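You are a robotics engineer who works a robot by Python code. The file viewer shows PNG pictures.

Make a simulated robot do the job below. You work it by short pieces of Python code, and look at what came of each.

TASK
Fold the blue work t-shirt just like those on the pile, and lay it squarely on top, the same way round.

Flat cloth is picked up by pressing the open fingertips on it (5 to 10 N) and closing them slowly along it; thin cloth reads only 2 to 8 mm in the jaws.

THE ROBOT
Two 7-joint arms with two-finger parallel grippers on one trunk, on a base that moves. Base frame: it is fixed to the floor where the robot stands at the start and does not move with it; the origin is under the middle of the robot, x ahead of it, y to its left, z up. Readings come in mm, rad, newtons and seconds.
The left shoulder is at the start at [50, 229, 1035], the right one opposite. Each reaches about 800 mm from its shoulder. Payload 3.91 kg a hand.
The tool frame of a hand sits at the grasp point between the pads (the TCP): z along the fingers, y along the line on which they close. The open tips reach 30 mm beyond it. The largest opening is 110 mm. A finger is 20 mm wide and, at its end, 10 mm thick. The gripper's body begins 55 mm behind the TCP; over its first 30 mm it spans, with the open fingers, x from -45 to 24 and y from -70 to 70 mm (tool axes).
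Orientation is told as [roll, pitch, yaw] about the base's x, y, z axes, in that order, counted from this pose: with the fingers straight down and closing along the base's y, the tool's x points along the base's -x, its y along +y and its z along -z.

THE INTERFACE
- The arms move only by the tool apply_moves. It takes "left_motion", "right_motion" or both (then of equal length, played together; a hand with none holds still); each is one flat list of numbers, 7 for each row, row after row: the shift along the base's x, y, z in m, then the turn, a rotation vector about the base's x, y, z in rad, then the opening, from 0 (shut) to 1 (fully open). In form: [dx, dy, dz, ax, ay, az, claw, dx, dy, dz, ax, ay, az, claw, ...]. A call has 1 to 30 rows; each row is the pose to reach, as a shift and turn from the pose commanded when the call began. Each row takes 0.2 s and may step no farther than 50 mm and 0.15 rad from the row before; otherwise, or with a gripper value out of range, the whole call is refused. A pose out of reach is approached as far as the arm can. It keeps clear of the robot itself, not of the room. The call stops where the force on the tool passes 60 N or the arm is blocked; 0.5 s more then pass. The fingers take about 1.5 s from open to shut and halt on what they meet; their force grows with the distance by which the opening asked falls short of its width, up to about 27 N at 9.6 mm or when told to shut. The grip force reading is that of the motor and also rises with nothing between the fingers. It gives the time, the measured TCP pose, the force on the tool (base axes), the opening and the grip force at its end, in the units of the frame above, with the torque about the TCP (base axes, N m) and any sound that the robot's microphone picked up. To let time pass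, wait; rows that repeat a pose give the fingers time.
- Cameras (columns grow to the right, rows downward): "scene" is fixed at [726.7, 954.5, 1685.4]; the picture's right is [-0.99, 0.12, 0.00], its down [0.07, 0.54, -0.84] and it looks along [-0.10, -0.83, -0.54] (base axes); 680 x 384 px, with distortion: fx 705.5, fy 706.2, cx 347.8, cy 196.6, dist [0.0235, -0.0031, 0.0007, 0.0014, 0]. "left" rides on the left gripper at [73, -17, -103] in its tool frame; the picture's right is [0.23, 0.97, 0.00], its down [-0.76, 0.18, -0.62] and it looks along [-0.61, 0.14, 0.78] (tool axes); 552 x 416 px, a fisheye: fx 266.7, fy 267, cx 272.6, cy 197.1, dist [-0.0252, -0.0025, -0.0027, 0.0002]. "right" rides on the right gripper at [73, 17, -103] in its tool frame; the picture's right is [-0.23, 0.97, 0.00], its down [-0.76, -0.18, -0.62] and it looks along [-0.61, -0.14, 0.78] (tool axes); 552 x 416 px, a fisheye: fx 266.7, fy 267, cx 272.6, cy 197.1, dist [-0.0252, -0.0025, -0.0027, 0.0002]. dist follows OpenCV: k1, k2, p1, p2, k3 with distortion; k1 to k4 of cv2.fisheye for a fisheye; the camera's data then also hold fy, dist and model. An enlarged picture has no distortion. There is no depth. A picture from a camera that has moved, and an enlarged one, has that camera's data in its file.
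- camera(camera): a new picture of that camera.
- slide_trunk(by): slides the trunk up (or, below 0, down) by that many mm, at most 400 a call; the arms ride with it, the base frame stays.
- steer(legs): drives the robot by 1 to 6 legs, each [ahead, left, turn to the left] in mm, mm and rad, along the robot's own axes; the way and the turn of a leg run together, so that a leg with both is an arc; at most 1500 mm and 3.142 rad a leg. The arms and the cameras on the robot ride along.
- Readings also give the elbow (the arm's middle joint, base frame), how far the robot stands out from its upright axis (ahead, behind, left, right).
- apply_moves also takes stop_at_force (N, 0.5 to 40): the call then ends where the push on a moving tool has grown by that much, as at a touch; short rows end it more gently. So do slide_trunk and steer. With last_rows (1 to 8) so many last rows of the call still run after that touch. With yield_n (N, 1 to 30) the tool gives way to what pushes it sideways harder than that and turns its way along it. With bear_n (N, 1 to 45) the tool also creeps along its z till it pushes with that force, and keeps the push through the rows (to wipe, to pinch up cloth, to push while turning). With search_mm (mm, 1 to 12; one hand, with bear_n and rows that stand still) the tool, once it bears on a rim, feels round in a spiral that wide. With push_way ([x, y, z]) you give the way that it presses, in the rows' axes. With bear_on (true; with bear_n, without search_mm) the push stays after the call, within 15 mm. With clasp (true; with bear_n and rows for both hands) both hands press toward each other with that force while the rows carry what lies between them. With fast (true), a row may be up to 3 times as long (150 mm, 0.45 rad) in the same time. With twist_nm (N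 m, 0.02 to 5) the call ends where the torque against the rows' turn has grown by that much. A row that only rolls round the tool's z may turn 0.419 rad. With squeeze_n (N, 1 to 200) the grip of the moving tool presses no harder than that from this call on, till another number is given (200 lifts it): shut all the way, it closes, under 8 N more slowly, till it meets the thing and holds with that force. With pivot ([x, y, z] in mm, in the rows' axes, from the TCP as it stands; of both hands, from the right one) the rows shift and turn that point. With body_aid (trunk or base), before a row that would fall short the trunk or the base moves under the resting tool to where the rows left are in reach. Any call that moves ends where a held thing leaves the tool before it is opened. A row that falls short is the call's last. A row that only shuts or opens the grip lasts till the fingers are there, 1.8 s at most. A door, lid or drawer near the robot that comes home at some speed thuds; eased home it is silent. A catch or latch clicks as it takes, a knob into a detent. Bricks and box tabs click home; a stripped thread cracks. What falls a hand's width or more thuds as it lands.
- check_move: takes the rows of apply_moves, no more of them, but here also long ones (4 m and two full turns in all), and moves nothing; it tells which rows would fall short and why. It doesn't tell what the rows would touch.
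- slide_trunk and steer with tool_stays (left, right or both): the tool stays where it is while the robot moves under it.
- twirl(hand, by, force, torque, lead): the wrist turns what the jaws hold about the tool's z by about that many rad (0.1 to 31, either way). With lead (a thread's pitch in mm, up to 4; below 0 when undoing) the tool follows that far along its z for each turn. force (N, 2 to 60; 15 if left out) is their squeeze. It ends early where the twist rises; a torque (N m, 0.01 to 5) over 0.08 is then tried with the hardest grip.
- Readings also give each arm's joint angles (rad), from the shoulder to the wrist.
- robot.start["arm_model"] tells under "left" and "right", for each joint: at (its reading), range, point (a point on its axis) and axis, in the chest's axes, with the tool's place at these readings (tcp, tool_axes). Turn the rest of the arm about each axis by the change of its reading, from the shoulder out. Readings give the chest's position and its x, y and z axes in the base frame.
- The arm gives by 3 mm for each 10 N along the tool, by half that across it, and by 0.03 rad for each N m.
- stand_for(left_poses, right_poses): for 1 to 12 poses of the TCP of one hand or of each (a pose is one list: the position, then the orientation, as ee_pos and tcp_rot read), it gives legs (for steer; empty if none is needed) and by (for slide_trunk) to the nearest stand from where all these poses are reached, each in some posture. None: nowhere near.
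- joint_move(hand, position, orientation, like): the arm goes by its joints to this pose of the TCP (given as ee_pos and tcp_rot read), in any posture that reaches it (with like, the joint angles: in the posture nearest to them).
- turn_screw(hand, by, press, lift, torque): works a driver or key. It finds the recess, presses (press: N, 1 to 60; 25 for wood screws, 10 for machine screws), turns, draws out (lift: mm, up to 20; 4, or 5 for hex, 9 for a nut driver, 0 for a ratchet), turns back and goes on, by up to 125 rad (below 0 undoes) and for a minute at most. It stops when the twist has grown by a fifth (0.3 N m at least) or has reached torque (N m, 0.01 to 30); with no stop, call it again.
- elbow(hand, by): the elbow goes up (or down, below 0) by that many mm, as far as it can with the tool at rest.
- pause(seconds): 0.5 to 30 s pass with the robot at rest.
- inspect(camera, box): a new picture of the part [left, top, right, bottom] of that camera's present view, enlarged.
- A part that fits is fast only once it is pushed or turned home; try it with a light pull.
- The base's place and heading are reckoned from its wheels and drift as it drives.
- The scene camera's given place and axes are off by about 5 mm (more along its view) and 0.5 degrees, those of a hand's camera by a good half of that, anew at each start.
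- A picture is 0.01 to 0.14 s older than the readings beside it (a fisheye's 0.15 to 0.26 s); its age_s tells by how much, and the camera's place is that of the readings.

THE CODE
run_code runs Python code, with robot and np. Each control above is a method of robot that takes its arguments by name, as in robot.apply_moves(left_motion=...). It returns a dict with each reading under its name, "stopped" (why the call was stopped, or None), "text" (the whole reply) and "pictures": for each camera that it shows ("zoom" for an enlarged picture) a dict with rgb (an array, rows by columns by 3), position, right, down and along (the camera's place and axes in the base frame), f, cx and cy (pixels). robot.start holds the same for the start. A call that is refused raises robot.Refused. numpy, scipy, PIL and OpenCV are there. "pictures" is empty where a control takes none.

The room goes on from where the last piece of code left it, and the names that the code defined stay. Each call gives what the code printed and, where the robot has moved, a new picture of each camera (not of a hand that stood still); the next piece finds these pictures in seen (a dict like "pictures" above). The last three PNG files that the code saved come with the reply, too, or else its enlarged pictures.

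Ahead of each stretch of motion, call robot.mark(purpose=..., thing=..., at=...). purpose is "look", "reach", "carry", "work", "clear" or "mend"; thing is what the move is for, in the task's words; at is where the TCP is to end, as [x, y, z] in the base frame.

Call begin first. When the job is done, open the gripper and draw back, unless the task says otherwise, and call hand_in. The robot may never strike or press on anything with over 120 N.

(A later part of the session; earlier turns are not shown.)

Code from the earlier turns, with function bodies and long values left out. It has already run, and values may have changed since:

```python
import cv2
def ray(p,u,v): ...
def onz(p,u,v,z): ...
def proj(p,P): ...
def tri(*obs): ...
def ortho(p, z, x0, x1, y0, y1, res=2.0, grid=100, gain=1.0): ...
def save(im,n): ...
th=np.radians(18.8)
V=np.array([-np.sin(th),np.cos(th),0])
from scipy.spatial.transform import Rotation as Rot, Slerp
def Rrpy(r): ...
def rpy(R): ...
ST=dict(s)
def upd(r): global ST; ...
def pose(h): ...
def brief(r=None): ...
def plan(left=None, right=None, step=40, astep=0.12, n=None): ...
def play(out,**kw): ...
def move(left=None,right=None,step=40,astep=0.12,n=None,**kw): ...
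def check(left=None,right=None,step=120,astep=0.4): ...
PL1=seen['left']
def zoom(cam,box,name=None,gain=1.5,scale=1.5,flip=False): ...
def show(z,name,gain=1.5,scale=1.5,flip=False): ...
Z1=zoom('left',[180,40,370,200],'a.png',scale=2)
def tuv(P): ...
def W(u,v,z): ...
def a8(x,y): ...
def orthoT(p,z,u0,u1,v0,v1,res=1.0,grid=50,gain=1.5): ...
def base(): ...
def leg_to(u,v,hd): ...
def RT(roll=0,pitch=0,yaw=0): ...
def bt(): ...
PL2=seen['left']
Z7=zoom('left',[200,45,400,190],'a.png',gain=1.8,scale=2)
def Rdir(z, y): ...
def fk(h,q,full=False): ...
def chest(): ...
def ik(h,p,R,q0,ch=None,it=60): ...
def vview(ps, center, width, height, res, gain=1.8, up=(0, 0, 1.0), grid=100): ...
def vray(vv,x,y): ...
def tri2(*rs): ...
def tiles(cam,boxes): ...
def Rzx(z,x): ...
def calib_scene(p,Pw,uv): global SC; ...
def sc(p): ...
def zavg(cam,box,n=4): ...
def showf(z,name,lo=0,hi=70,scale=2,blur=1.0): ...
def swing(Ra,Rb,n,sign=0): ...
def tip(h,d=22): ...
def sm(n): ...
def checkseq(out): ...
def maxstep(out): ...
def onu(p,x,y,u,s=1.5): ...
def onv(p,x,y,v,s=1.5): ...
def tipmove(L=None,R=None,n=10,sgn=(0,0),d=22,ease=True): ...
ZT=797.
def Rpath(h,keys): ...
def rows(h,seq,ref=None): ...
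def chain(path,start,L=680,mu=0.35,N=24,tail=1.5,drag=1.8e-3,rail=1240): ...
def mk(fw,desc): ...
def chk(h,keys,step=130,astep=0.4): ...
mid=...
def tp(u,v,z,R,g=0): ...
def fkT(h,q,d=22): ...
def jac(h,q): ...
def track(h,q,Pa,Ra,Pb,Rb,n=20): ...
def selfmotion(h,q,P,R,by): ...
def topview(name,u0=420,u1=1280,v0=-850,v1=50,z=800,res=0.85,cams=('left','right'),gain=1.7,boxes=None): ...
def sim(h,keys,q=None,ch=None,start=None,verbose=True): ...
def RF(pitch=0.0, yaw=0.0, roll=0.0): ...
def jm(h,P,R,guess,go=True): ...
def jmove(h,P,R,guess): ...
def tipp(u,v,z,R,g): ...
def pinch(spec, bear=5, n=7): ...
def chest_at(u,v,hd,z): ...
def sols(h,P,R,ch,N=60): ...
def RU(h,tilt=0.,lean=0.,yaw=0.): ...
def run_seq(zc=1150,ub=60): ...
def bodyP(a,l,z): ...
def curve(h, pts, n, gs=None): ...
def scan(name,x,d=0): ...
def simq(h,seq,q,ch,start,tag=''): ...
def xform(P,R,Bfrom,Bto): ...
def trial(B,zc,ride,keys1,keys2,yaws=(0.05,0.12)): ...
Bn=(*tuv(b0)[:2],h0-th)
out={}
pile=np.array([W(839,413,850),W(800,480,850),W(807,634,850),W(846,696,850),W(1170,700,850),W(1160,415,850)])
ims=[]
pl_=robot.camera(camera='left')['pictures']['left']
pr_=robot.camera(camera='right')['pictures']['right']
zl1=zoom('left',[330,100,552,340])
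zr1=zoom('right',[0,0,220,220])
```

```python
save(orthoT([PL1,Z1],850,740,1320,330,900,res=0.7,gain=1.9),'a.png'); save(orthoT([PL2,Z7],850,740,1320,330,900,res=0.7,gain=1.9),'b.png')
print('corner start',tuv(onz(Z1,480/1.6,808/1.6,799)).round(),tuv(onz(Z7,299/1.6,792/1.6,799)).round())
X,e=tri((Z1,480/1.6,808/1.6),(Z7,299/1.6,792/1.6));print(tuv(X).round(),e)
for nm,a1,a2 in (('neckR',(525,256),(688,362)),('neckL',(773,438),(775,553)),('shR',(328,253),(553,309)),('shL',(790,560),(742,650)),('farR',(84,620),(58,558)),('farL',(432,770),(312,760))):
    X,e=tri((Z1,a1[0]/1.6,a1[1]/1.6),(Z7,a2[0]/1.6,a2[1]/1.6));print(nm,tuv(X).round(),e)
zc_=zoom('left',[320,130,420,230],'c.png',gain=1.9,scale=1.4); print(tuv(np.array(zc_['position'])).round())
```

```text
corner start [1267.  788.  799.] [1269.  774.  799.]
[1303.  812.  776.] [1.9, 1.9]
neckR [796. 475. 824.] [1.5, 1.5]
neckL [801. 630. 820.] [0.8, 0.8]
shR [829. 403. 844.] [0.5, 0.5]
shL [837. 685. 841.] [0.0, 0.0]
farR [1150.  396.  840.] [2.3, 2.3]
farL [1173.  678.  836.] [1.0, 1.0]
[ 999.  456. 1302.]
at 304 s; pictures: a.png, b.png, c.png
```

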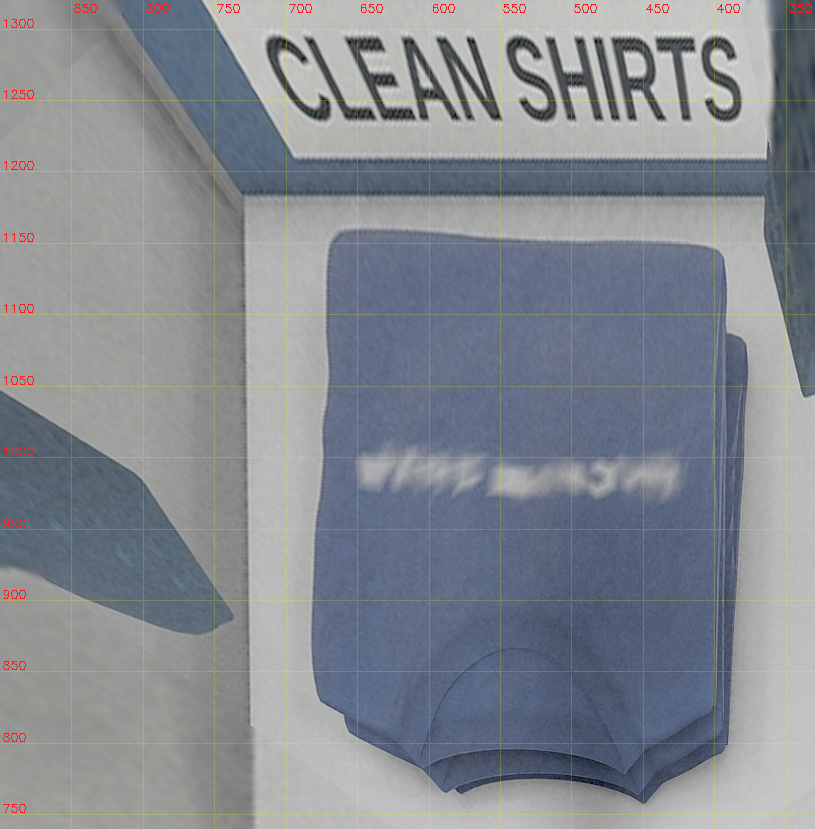

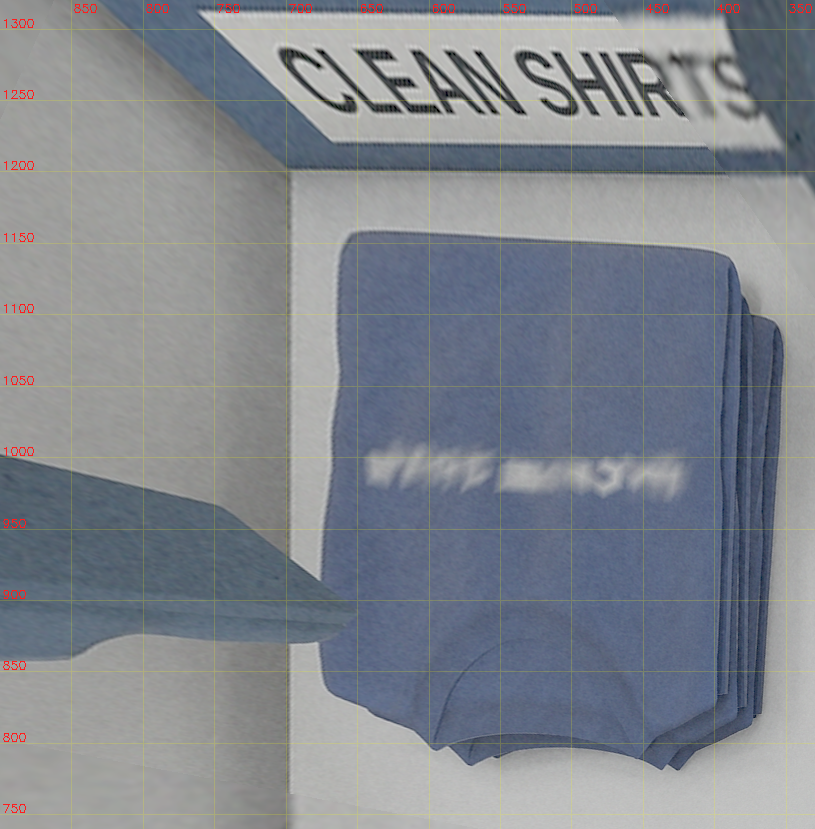

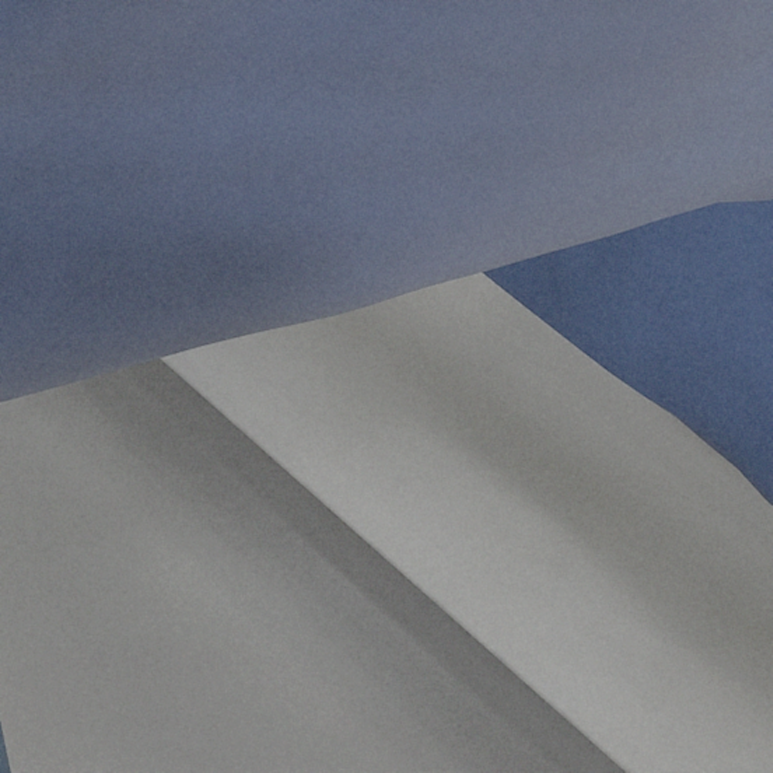

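```python
ps=sc(robot.camera(camera='scene')['pictures']['scene'])
def onv(p,x,y,v):
    d=ray(p,x,y);o=np.array(p['position']);return o+d*(v-o@V)/(d@V)
for nm,px,lat in (('hip disc',(793,433),160),('thigh front',(655,510),90),('thigh top',(690,475),95),('plate front',(668,483),60),('hip plate front',(640,310),0),('outer plate',(705,575),140)):
    P_=tuv(onv(ps,px[0]/1.6,px[1]/1.6,-337+lat));print(nm,(P_-[318,-337,0]).round())
c0,C0=chest(); b0,h0=base()
def reach(B,zc,tu,tz,tilt,yaws,vc_=503,rot=-0.05):
    o=[]
    for h,s,yw in (('left',1,yaws[0]),('right',-1,yaws[1])):
        P_,R_,_=tipp(tu-s*112.5*rot,vc_+s*112.5,tz,RU(h,tilt,0.02,yw),0)
        q,e1,e2,el=ik(h,P_,R_,np.array(ST[h+'_joint angles']),ch=chest_at(*B,zc),it=100)
        o.append(f'{h} q{q.round(2)} el {el.round()} err {e1:.1f}')
    return o
for B in ((345,290,0.12),(345,310,0.11),(345,270,0.14)):
    for tu,tl in ((1160,1.25),(1170,1.3)):
        print(B,tu,tl,*reach(B,1200,tu,1150,tl,(0.03,0.16)),sep='\n   ')
```

```text
hip disc [-78. 160. 796.]
thigh front [ 72.  90. 670.]
thigh top [ 25.  95. 716.]
plate front [ 34.  60. 678.]
hip plate front [ 55.   0. 922.]
outer plate [ 18. 140. 574.]
(345, 290, 0.12)
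   1160
   1.25
   left q[ 1.58  0.34 -1.49  0.61 -2.05  0.41 -1.13] el [ 658.  642. 1204.] err 0.0
   right q[ 1.66 -0.11 -1.76  0.56 -2.42  0.65 -0.4 ] el [ 720.  158. 1223.] err 0.0
(345, 290, 0.12)
   1170
   1.3
   left q[ 1.56  0.29 -1.48  0.52 -2.03  0.33 -1.18] el [ 663.  627. 1199.] err 0.1
   right q[ 1.63 -0.15 -1.77  0.46 -2.48  0.58 -0.36] el [ 717.  170. 1215.] err 0.1
(345, 310, 0.11)
   1160
   1.25
   left q[ 1.59  0.35 -1.52  0.68 -2.16  0.43 -0.98] el [ 660.  661. 1206.] err 0.0
   right q[ 1.67 -0.04 -1.75  0.65 -2.45  0.66 -0.37] el [ 724.  154. 1226.] err 0.0
(345, 310, 0.11)
   1170
   1.3
   left q[ 1.57  0.3  -1.51  0.59 -2.18  0.36 -0.98] el [ 665.  649. 1201.] err 0.0
   right q[ 1.65 -0.08 -1.77  0.57 -2.51  0.6  -0.32] el [ 722.  164. 1219.] err 0.0
(345, 270, 0.14)
   1160
   1.25
   left q[ 1.57  0.29 -1.42  0.49 -1.89  0.39 -1.37] el [ 657.  614. 1202.] err 0.1
   right q[ 1.65 -0.16 -1.76  0.47 -2.4   0.64 -0.42] el [ 718.  161. 1221.] err 0.1
(345, 270, 0.14)
   1170
   1.3
   left q[ 1.55  0.21 -1.37  0.35 -1.77  0.32 -1.56] el [ 664.  592. 1198.] err 0.1
   right q[ 1.62 -0.22 -1.77  0.34 -2.44  0.56 -0.41] el [ 711.  177. 1211.] err 0.1
at 304 s; pictures: none, as the robot has not moved
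```

```python
upd(robot.steer(legs=[leg_to(362,278,0.145)])); bt(); print(tuv(tip('left',30)).round(1),tuv(tip('right',30)).round(1))
pl_=robot.camera(camera='left')['pictures']['left']; pr_=robot.camera(camera='right')['pictures']['right']
zl1=zoom('left',[400,60,552,300]); zr1=zoom('right',[0,40,160,260])
save(orthoT([pl_,zl1],845,740,1320,330,900,res=0.7,gain=1.9),'a.png'); save(orthoT([pr_,zr1],845,740,1320,200,700,res=0.7,gain=1.9),'b.png')
```

```text
t 305.9 stop None base uv [364. 284.] hd 0.147 chest z 1199.8 out [820.0, 300.0, 350.0, 300.0]
  left [1107.3  613.  1223.7] [-0.92  0.01  1.61] F [-0.2 -0.3 -0.7] w 6.5 gf 15.5 elbow [ 666.  619. 1262.]
  right [1099.9  383.9 1223.7] [ 0.92  0.01 -1.41] F [ 0.8  1.3 -0.4] w 7.1 gf 10.3 elbow [ 727.  166. 1274.]
[1131.1  613.6 1205.4] [1123.5  387.8 1205.6]
at 307 s; pictures: scene, right, left, a.png, b.png
```

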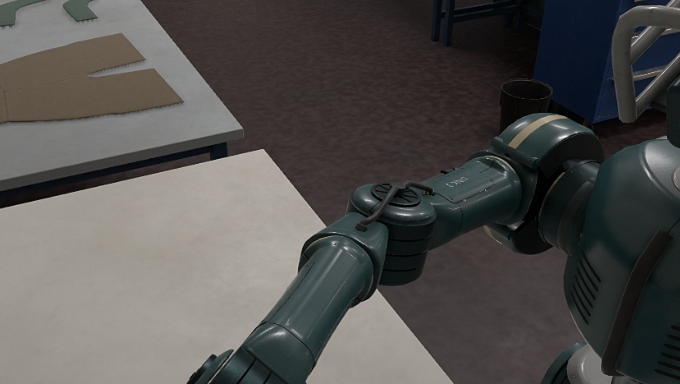

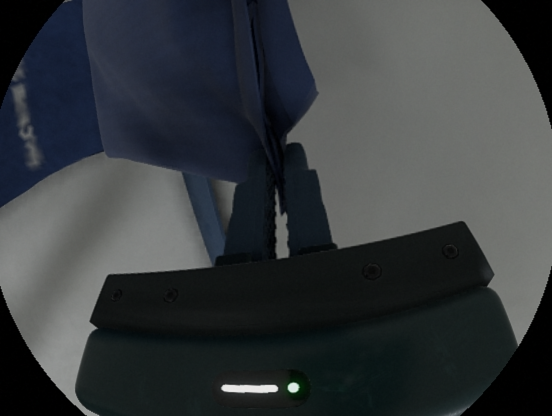

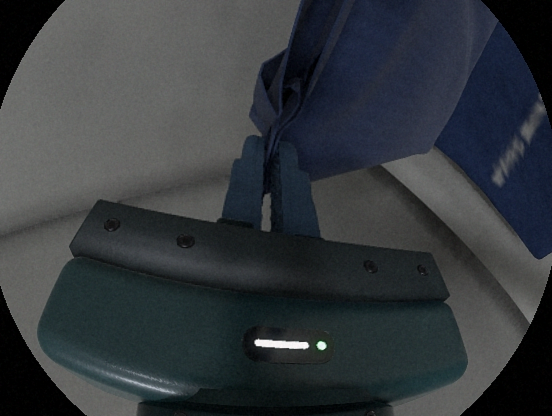

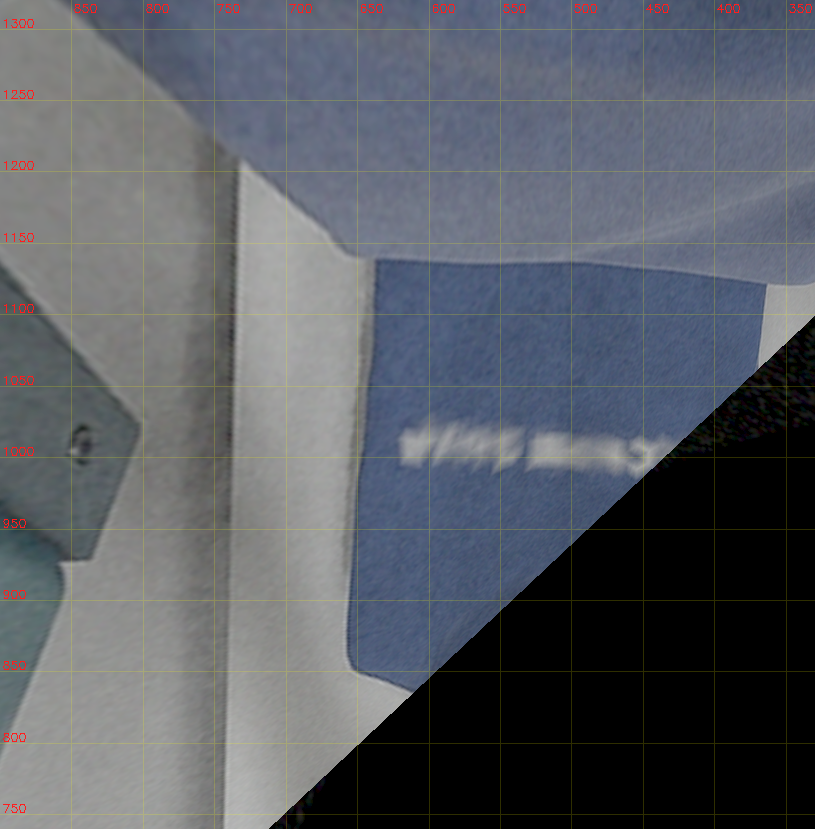

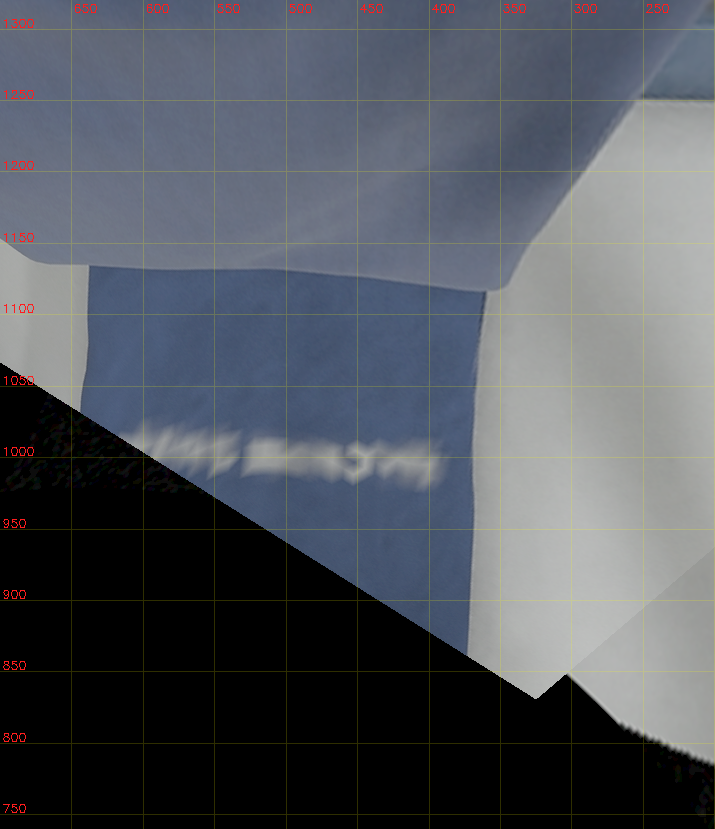

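```python
c0,C0=chest(); b0,h0=base()
def vcen(u): return 499.5-0.058*(u-1125)
def key(h,u,z,tilt,yw,sk=8.5):
    s=1 if h=='left' else -1
    return (u+s*sk,vcen(u)+s*112.6,z,RU(h,tilt,0.02,yw))
K=[(1162,1172,1.15,0.04,0.15),(1172,1135,1.2,0.02,0.15),(1140,1078,0.92,0.02,0.13),(1078,1000,0.56,0.0,0.08),(1008,925,0.26,-0.02,0.04)]
N=16
out={'left':curve('left',[key('left',k[0],k[1],k[2],k[3]) for k in K],N),'right':curve('right',[key('right',k[0],k[1],k[2],k[4]) for k in K],N)}
for h in out:
    q=np.array(ST[h+'_joint angles']);prev=pose(h)
    for i in range(0,N,4):
        q=simq(h,out[h][i:i+4],q,chest(),prev);prev=out[h][i+3][:2]
    print('  max turn/row',max(Rot.from_matrix(b[1]@a[1].T).magnitude() for a,b in zip(out[h],out[h][1:])).round(3))
mid=[tuv(((a[0]+30*a[1][:,2])+(b[0]+30*b[1][:,2]))/2)[[0,2]] for a,b in zip(out['left'],out['right'])]
print(np.array(mid).round().tolist())
off=ZT+3-852
for mu in (0.3,0.6,1.0):
    path=[(m[0],m[1]+off) for m in mid]+[(1008,925+off)]*2+[(1008-95*f,925+off) for f in sm(6)]+[(913-30*f,925-58*f+off) for f in sm(4)]
    t_,x_,log=chain(path,(1127,1205+off),L=280,mu=mu,N=16,tail=0.6,drag=0.4e-3,rail=1260); print(mu,t_,x_[-1].round(),[int(l[-1][0]) for l in log])
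checkseq(out)
```

```text
left           q [ 1.6   0.24 -1.42  0.46 -1.86  0.5  -1.39] elbow [ 676.  610. 1212.] max v 621 err 0.2 min j4 j5 j6 0.46 -1.88 0.5
  left           q [ 1.55  0.29 -1.44  0.55 -1.8   0.79 -1.41] elbow [ 670.  627. 1195.] max v 627 err 0.2 min j4 j5 j6 0.43 -1.86 0.46
  left           q [ 1.5   0.32 -1.46  0.58 -1.71  1.09 -1.46] elbow [ 666.  635. 1179.] max v 635 err 0.1 min j4 j5 j6 0.55 -1.78 0.83
  left           q [ 1.44  0.35 -1.49  0.62 -1.68  1.23 -1.46] elbow [ 661.  643. 1163.] max v 643 err 0.1 min j4 j5 j6 0.59 -1.71 1.11
Traceback (most recent call last):
  File "code147", line 13, in <module>
    print('  max turn/row',max(Rot.from_matrix(b[1]@a[1].T).magnitude() for a,b in zip(out[h],out[h][1:])).round(3))
                           ^^^^^^^^^^^^^^^^^^^^^^^^^^^^^^^^^^^^^^^^^^^^^^^^^^^^^^^^^^^^^^^^^^^^^^^^^^^^^^^^^^^^^
AttributeError: 'float' object has no attribute 'round'
at 307 s; pictures: none, as the robot has not moved
```

```python
for h in out:
    q=np.array(ST[h+'_joint angles']);prev=pose(h)
    for i in range(0,N,4):
        q=simq(h,out[h][i:i+4],q,chest(),prev);prev=out[h][i+3][:2]
    print('  max turn/row',round(max(Rot.from_matrix(b[1]@a[1].T).magnitude() for a,b in zip(out[h],out[h][1:])),3))
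mid=[tuv(((a[0]+30*a[1][:,2])+(b[0]+30*b[1][:,2]))/2)[[0,2]] for a,b in zip(out['left'],out['right'])]
print(np.array(mid).round().tolist())
off=ZT+3-852
for mu in (0.3,0.6,1.0):
    path=[(m[0],m[1]+off) for m in mid]+[(1008,925+off)]*2+[(1008-95*f,925+off) for f in sm(6)]+[(913-30*f,925-58*f+off) for f in sm(4)]
    t_,x_,log=chain(path,(1127,1205+off),L=280,mu=mu,N=16,tail=0.6,drag=0.4e-3,rail=1260); print(mu,t_,x_[-1].round(),[int(l[-1][0]) for l in log])
checkseq(out)
```

```text
left           q [ 1.6   0.24 -1.42  0.46 -1.86  0.5  -1.39] elbow [ 676.  610. 1212.] max v 621 err 0.2 min j4 j5 j6 0.46 -1.88 0.5
  left           q [ 1.55  0.29 -1.44  0.55 -1.8   0.79 -1.41] elbow [ 670.  627. 1195.] max v 627 err 0.2 min j4 j5 j6 0.43 -1.86 0.46
  left           q [ 1.5   0.32 -1.46  0.58 -1.71  1.09 -1.46] elbow [ 666.  635. 1179.] max v 635 err 0.1 min j4 j5 j6 0.55 -1.78 0.83
  left           q [ 1.44  0.35 -1.49  0.62 -1.68  1.23 -1.46] elbow [ 661.  643. 1163.] max v 643 err 0.1 min j4 j5 j6 0.59 -1.71 1.11
  max turn/row 0.12
  right          q [ 1.68 -0.06 -1.73  0.63 -2.36  0.74 -0.44] elbow [ 744.  142. 1231.] max v 161 err 0.0 min j4 j5 j6 0.52 -2.36 0.74
  right          q [ 1.61 -0.08 -1.65  0.63 -2.1   0.97 -0.63] elbow [ 743.  150. 1210.] max v 150 err 0.1 min j4 j5 j6 0.6 -2.36 0.74
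  right          q [ 1.53 -0.15 -1.59  0.56 -1.92  1.19 -0.72] elbow [ 737.  168. 1186.] max v 168 err 0.1 min j4 j5 j6 0.56 -2.07 1.0
  right          q [ 1.45 -0.17 -1.56  0.55 -1.84  1.3  -0.72] elbow [ 733.  174. 1164.] max v 174 err 0.1 min j4 j5 j6 0.55 -1.9 1.21
  max turn/row 0.118
[[1138.0, 1198.0], [1150.0, 1187.0], [1162.0, 1172.0], [1171.0, 1151.0], [1171.0, 1127.0], [1160.0, 1104.0], [1142.0, 1081.0], [1124.0, 1058.0], [1106.0, 1035.0], [1090.0, 1014.0], [1073.0, 994.0], [1057.0, 976.0], [1042.0, 960.0], [1028.0, 946.0], [1017.0, 934.0], [1008.0, 925.0]]
Traceback (most recent call last):
  File "code148", line 11, in <module>
    t_,x_,log=chain(path,(1127,1205+off),L=280,mu=mu,N=16,tail=0.6,drag=0.4e-3,rail=1260); print(mu,t_,x_[-1].round(),[int(l[-1][0]) for l in log])
                                                                                                                       ~~~^^^^^^^^^^
ValueError: cannot convert float NaN to integer
at 307 s; pictures: none, as the robot has not moved
```

```python
K=[(1162,1172,1.15,0.04,0.15),(1171,1137,1.2,0.02,0.15),(1136,1080,0.92,0.02,0.13),(1072,1002,0.58,0.0,0.08),(1003,928,0.3,-0.02,0.04)]
out={'left':curve('left',[key('left',k[0],k[1],k[2],k[3]) for k in K],N),'right':curve('right',[key('right',k[0],k[1],k[2],k[4]) for k in K],N)}
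simq('left',out['left'],np.array(ST['left_joint angles']),chest(),pose('left'))
if checkseq(out):
    play(out); bt(); print(tuv(tip('left',30)).round(1),tuv(tip('right',30)).round(1))
    pl_=robot.camera(camera='left')['pictures']['left']; pr_=robot.camera(camera='right')['pictures']['right']
    save(np.hstack([orthoT([pl_],850,760,1260,480,760,res=0.6,gain=1.9),orthoT([pr_],850,760,1260,260,540,res=0.6,gain=1.9)]),'a.png')
    show(pl_,'l.png',gain=2.0,scale=1.6);show(pr_,'r.png',gain=2.0,scale=1.6)
```

```text
left           q [ 1.44  0.43 -1.51  0.78 -1.69  1.19 -1.38] elbow [ 650.  665. 1164.] max v 665 err 0.2 min j4 j5 j6 0.47 -1.88 0.47
every row is in reach
t 310.4 stop None base uv [364. 285.] hd 0.145 chest z 1199.8 out [720.0, 300.0, 400.0, 300.0]
  left [1001.9  619.4  956.7] [-0.3   0.02  1.55] F [-0.3 -0.6 -0.4] w 6.1 gf 14.2 elbow [ 648.  667. 1164.]
  right [985.7 393.1 956.2] [ 0.3   0.02 -1.53] F [0.5 0.9 0. ] w 6.9 gf 9.3 elbow [ 739.  157. 1167.]
[1010.8  618.7  928.1] [994.5 394.  927.5]
at 311 s; pictures: scene, right, left, a.png, l.png, r.png
```

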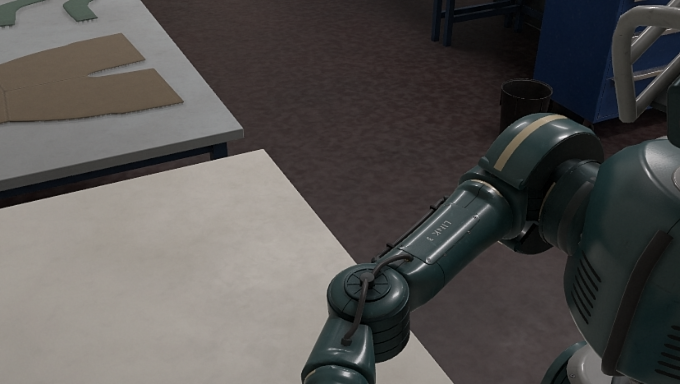

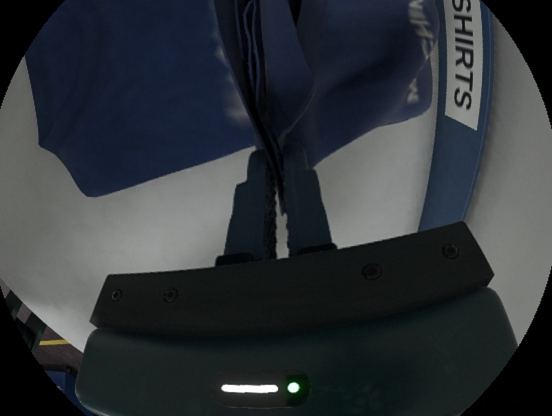

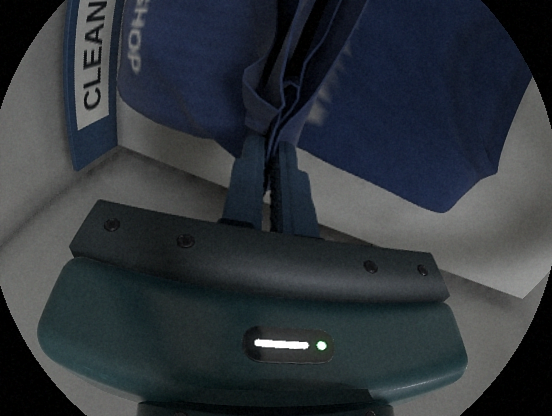

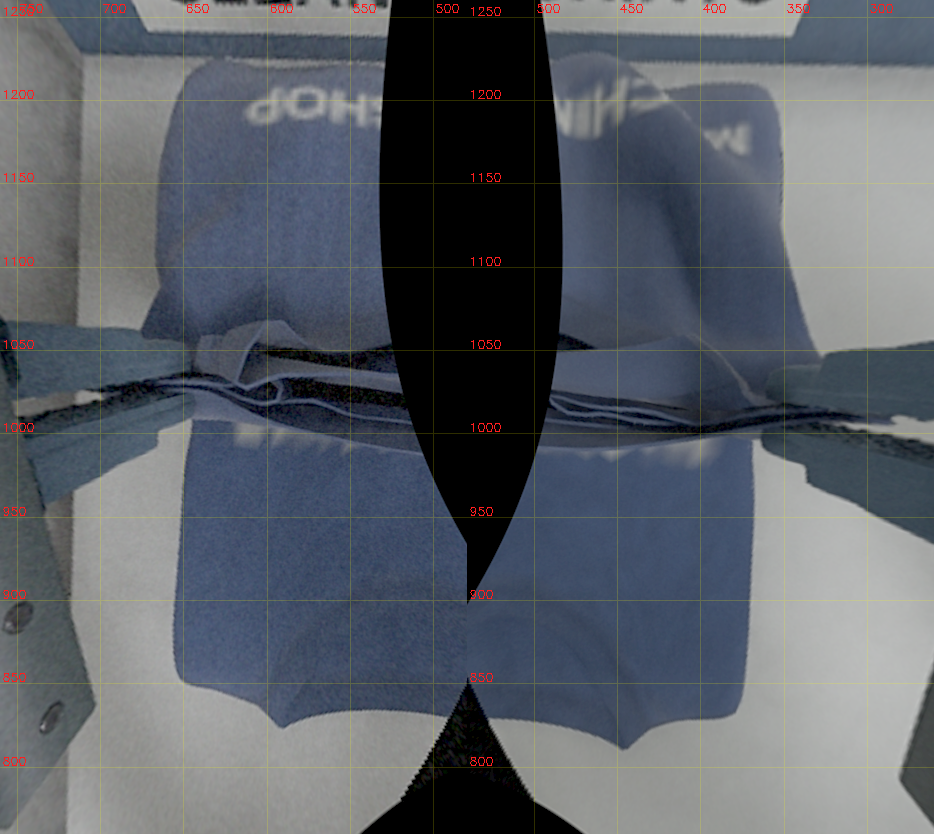

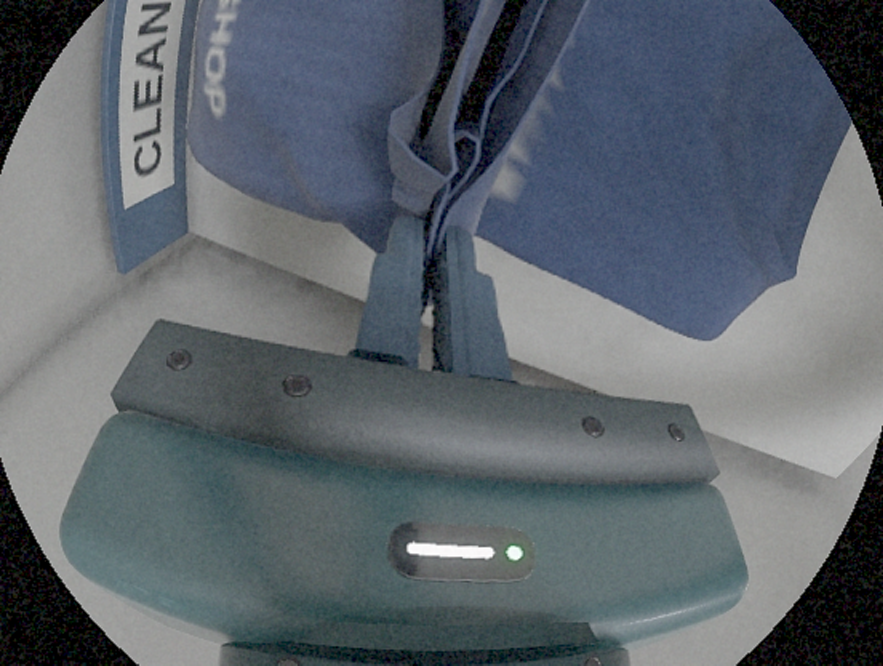

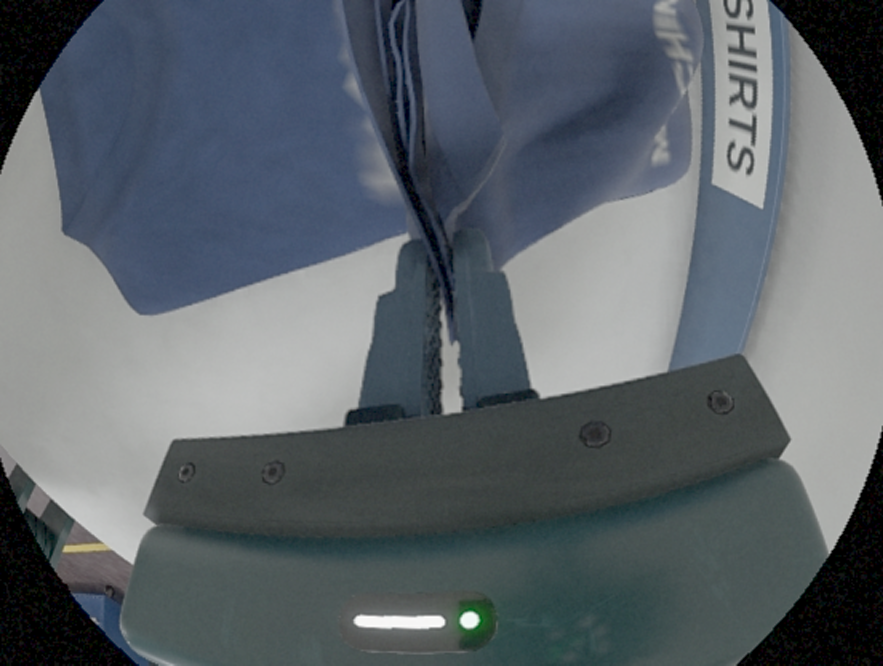

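```python
zl0=zoom('left',[80,0,280,200]); zr0=zoom('right',[280,0,480,200]); pl0,pr0=pl_,pr_
bu,bv=tuv(base()[0])[:2]
upd(robot.steer(legs=[leg_to(bu-105,bv+6,base()[1]-th)])); bt(); print(tuv(tip('left',30)).round(1),tuv(tip('right',30)).round(1))
pl_=robot.camera(camera='left')['pictures']['left']; pr_=robot.camera(camera='right')['pictures']['right']
save(np.hstack([orthoT([pl_],860,760,1260,480,760,res=0.6,gain=1.9),orthoT([pr_],860,760,1260,260,540,res=0.6,gain=1.9)]),'a.png')
show(pl_,'l.png',gain=2.0,scale=1.6);show(pr_,'r.png',gain=2.0,scale=1.6)
```

```text
t 312.1 stop None base uv [260. 285.] hd 0.144 chest z 1199.8 out [720.0, 300.0, 400.0, 300.0]
  left [898.8 625.7 957.6] [-0.3   0.02  1.55] F [-0.7 -0.8 -0.2] w 6.1 gf 14.7 elbow [ 546.  673. 1164.]
  right [882.8 399.6 957.1] [ 0.3   0.02 -1.53] F [0.4 0.7 0. ] w 6.9 gf 9.2 elbow [ 637.  163. 1167.]
[907.8 625.1 929. ] [891.6 400.5 928.4]
at 312 s; pictures: scene, right, left, a.png, l.png, r.png
```

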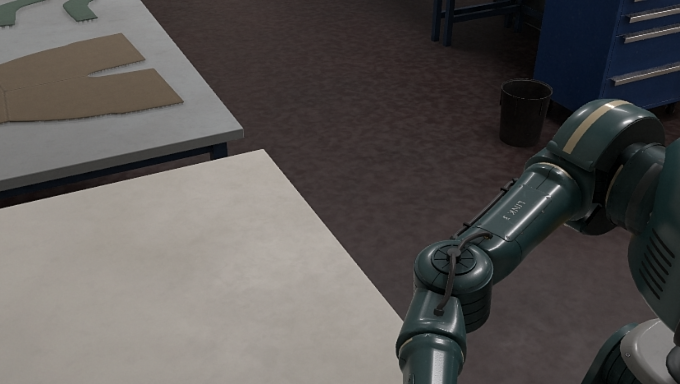

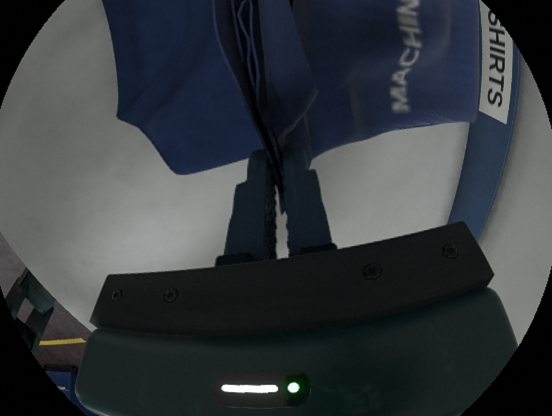

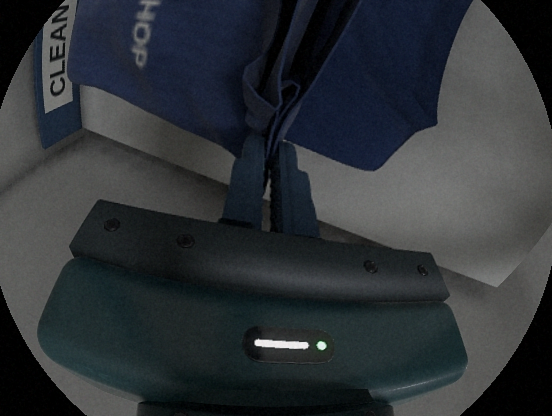

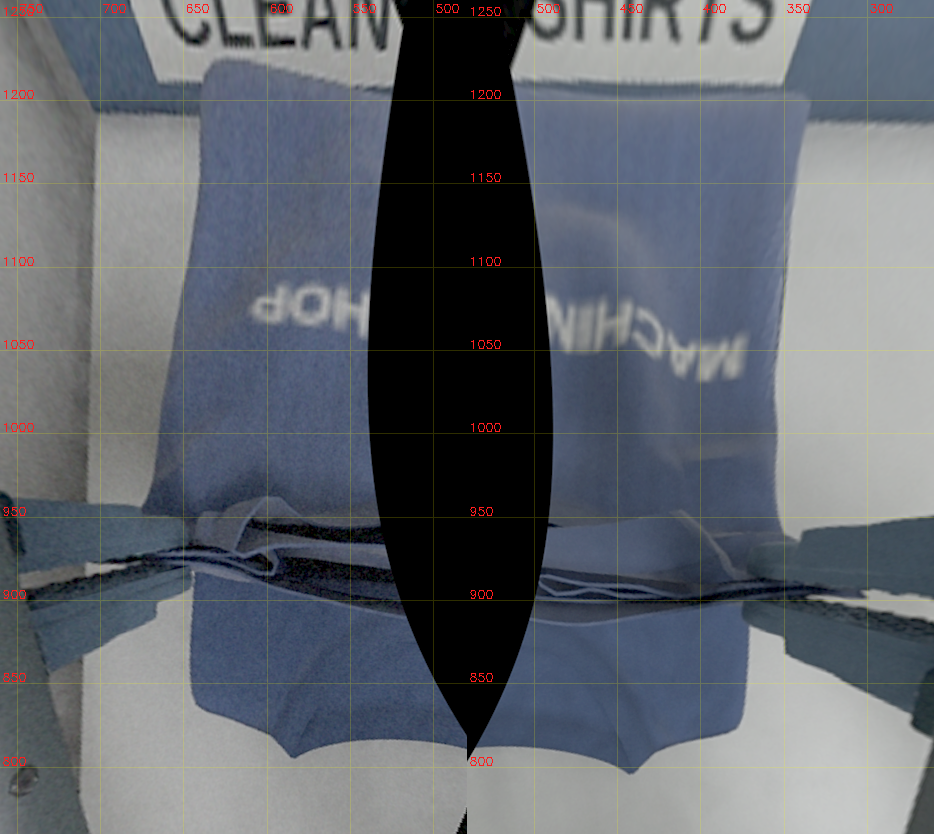

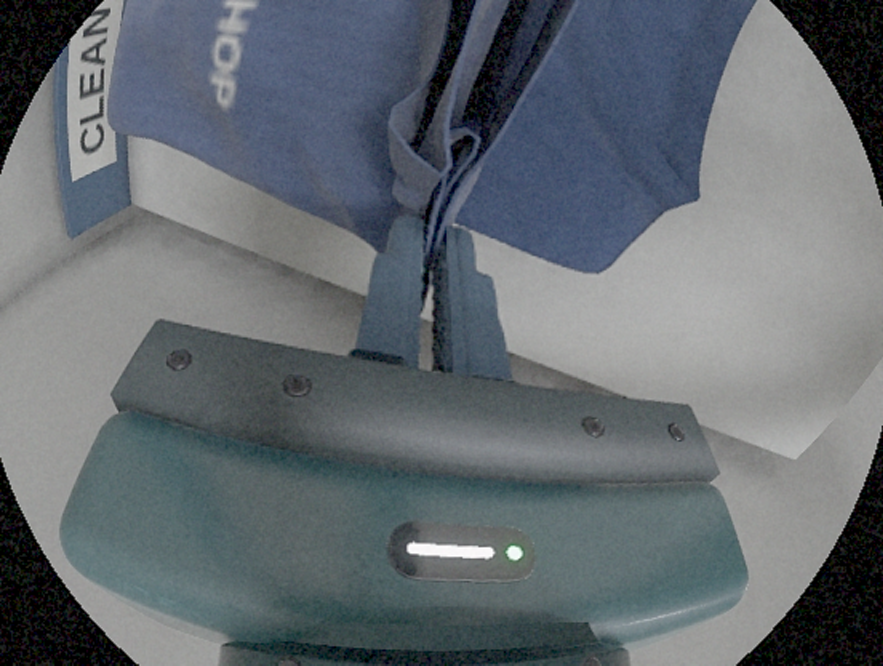

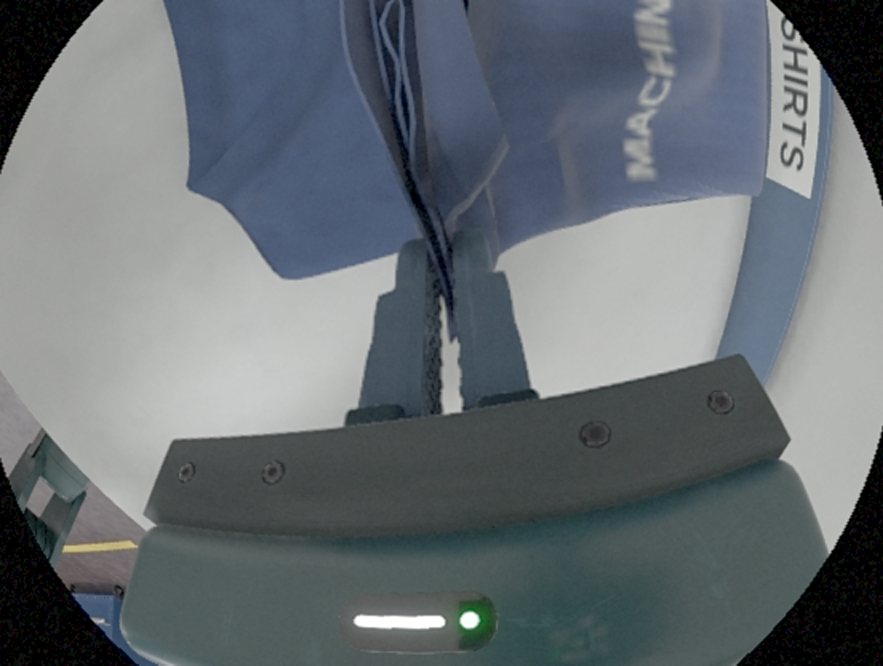

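```python
zl2=zoom('left',[290,10,480,200],'zl.png',gain=2.3,scale=1.6); zr2=zoom('right',[80,10,270,200],'zr.png',gain=2.3,scale=1.6)
print(tuv(np.array(pl0['position'])).round(),tuv(np.array(pl_['position'])).round(),tuv(np.array(pr0['position'])).round(),tuv(np.array(pr_['position'])).round())
for nm,a1,a2 in (('neckL',(pl0,795/1.6,275/1.6),(pl_,698/1.6,200/1.6)),('shL',(pl0,712/1.6,338/1.6),(pl_,600/1.6,271/1.6)),('tablecorner',(pl0,836/1.6,477/1.6),(pl_,795/1.6,458/1.6)),('railcorner',(pl0,190/1.6,233/1.6),(pl_,132/1.6,205/1.6)),
                 ('neckR',(pr0,63/1.6,231/1.6),(pr_,189/1.6,188/1.6)),('shR',(pr0,141/1.6,314/1.6),(pr_,284/1.6,277/1.6))):
    X,e=tri(a1,a2);print(nm,tuv(X).round(),e,[tuv(onz(*a,z)).round()[:2].tolist() for z in (799,822,843) for a in (a1,a2)])
```

```text
[ 987.  548. 1062.] [ 885.  554. 1062.] [ 969.  465. 1060.] [ 866.  471. 1060.]
neckL [779. 599. 793.] [3.3, 3.3] [[784.0, 601.0], [781.0, 595.0], [801.0, 596.0], [790.0, 591.0], [818.0, 592.0], [798.0, 588.0]]
shL [824. 669. 803.] [3.6, 3.6] [[820.0, 675.0], [822.0, 667.0], [835.0, 664.0], [828.0, 658.0], [848.0, 654.0], [833.0, 648.0]]
tablecorner [525. 766. 797.] [0.5, 0.5] [[528.0, 764.0], [528.0, 763.0], [568.0, 745.0], [559.0, 745.0], [605.0, 728.0], [588.0, 728.0]]
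railcorner [1276.  746.  804.] [0.6, 0.6] [[1282.0, 751.0], [1283.0, 749.0], [1256.0, 733.0], [1248.0, 732.0], [1233.0, 717.0], [1216.0, 717.0]]
neckR [781. 438. 811.] [4.4, 4.4] [[773.0, 441.0], [776.0, 432.0], [790.0, 443.0], [784.0, 435.0], [806.0, 445.0], [791.0, 438.0]]
shR [818. 367. 828.] [2.9, 2.9] [[801.0, 358.0], [812.0, 350.0], [816.0, 367.0], [817.0, 361.0], [829.0, 376.0], [821.0, 370.0]]
at 312 s; pictures: zl.png, zr.png
```

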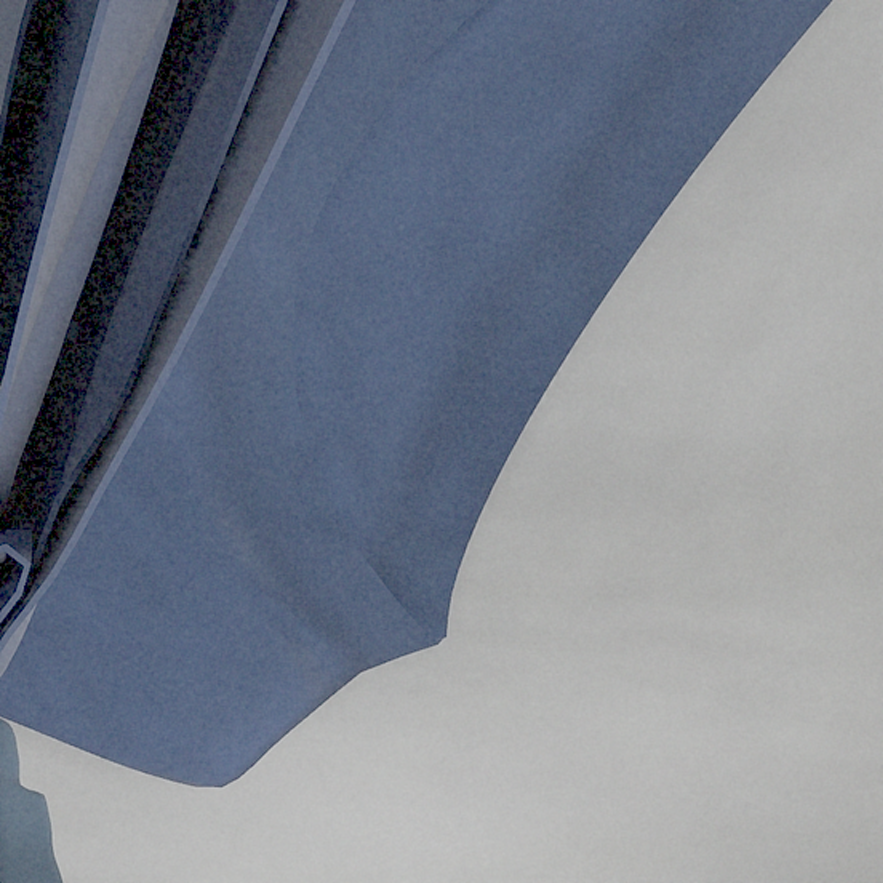

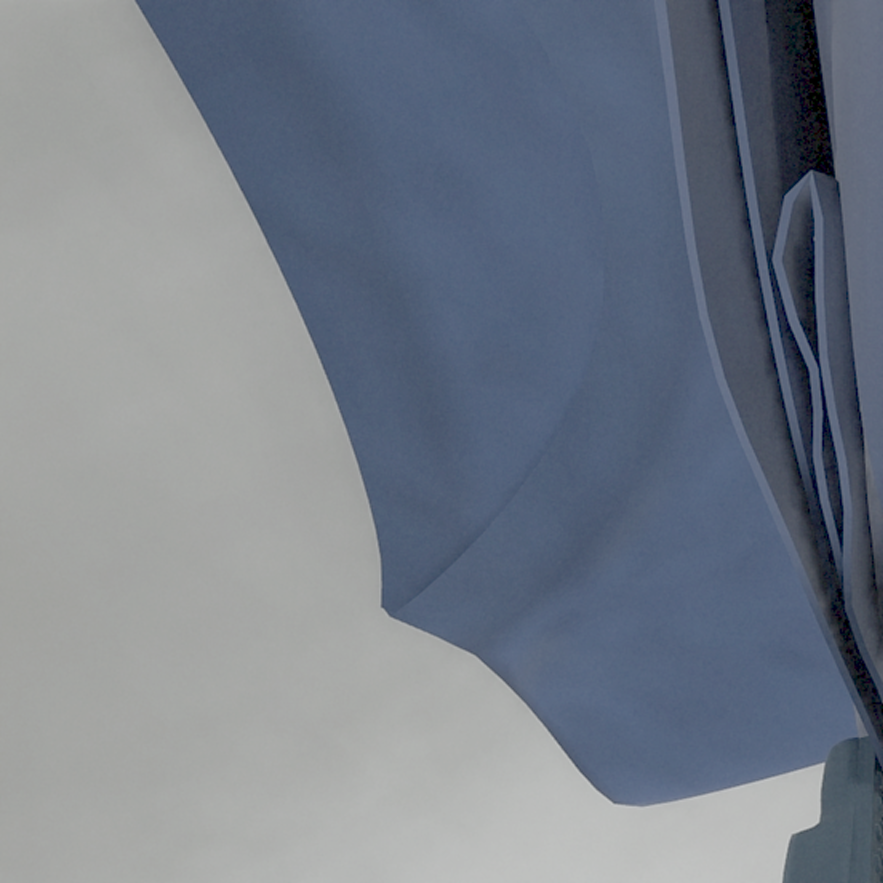

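```python
pl1,pr1=pl_,pr_
bu,bv=tuv(base()[0])[:2]
upd(robot.steer(legs=[leg_to(bu-22,bv-1,base()[1]-th)])); bt(); print(tuv(tip('left',30)).round(1),tuv(tip('right',30)).round(1))
pl_=robot.camera(camera='left')['pictures']['left']; pr_=robot.camera(camera='right')['pictures']['right']
def two(z,name,u0=740,u1=1260): save(np.hstack([orthoT([pl_],z,u0,u1,480,760,res=0.6,gain=1.9),orthoT([pr_],z,u0,u1,260,540,res=0.6,gain=1.9)]),name)
two(843,'a.png');two(875,'b.png')
```

```text
t 313.4 stop None base uv [238. 287.] hd 0.143 chest z 1199.8 out [720.0, 300.0, 400.0, 300.0]
  left [876.5 624.9 957.6] [-0.3   0.02  1.55] F [-0.4 -0.7 -0.2] w 6.1 gf 14.6 elbow [ 524.  672. 1164.]
  right [860.7 398.7 956.9] [ 0.3   0.02 -1.53] F [ 0.3  0.8 -0.1] w 6.9 gf 9.9 elbow [ 614.  163. 1167.]
[885.5 624.2 929. ] [869.5 399.5 928.2]
at 314 s; pictures: scene, right, left, a.png, b.png
```

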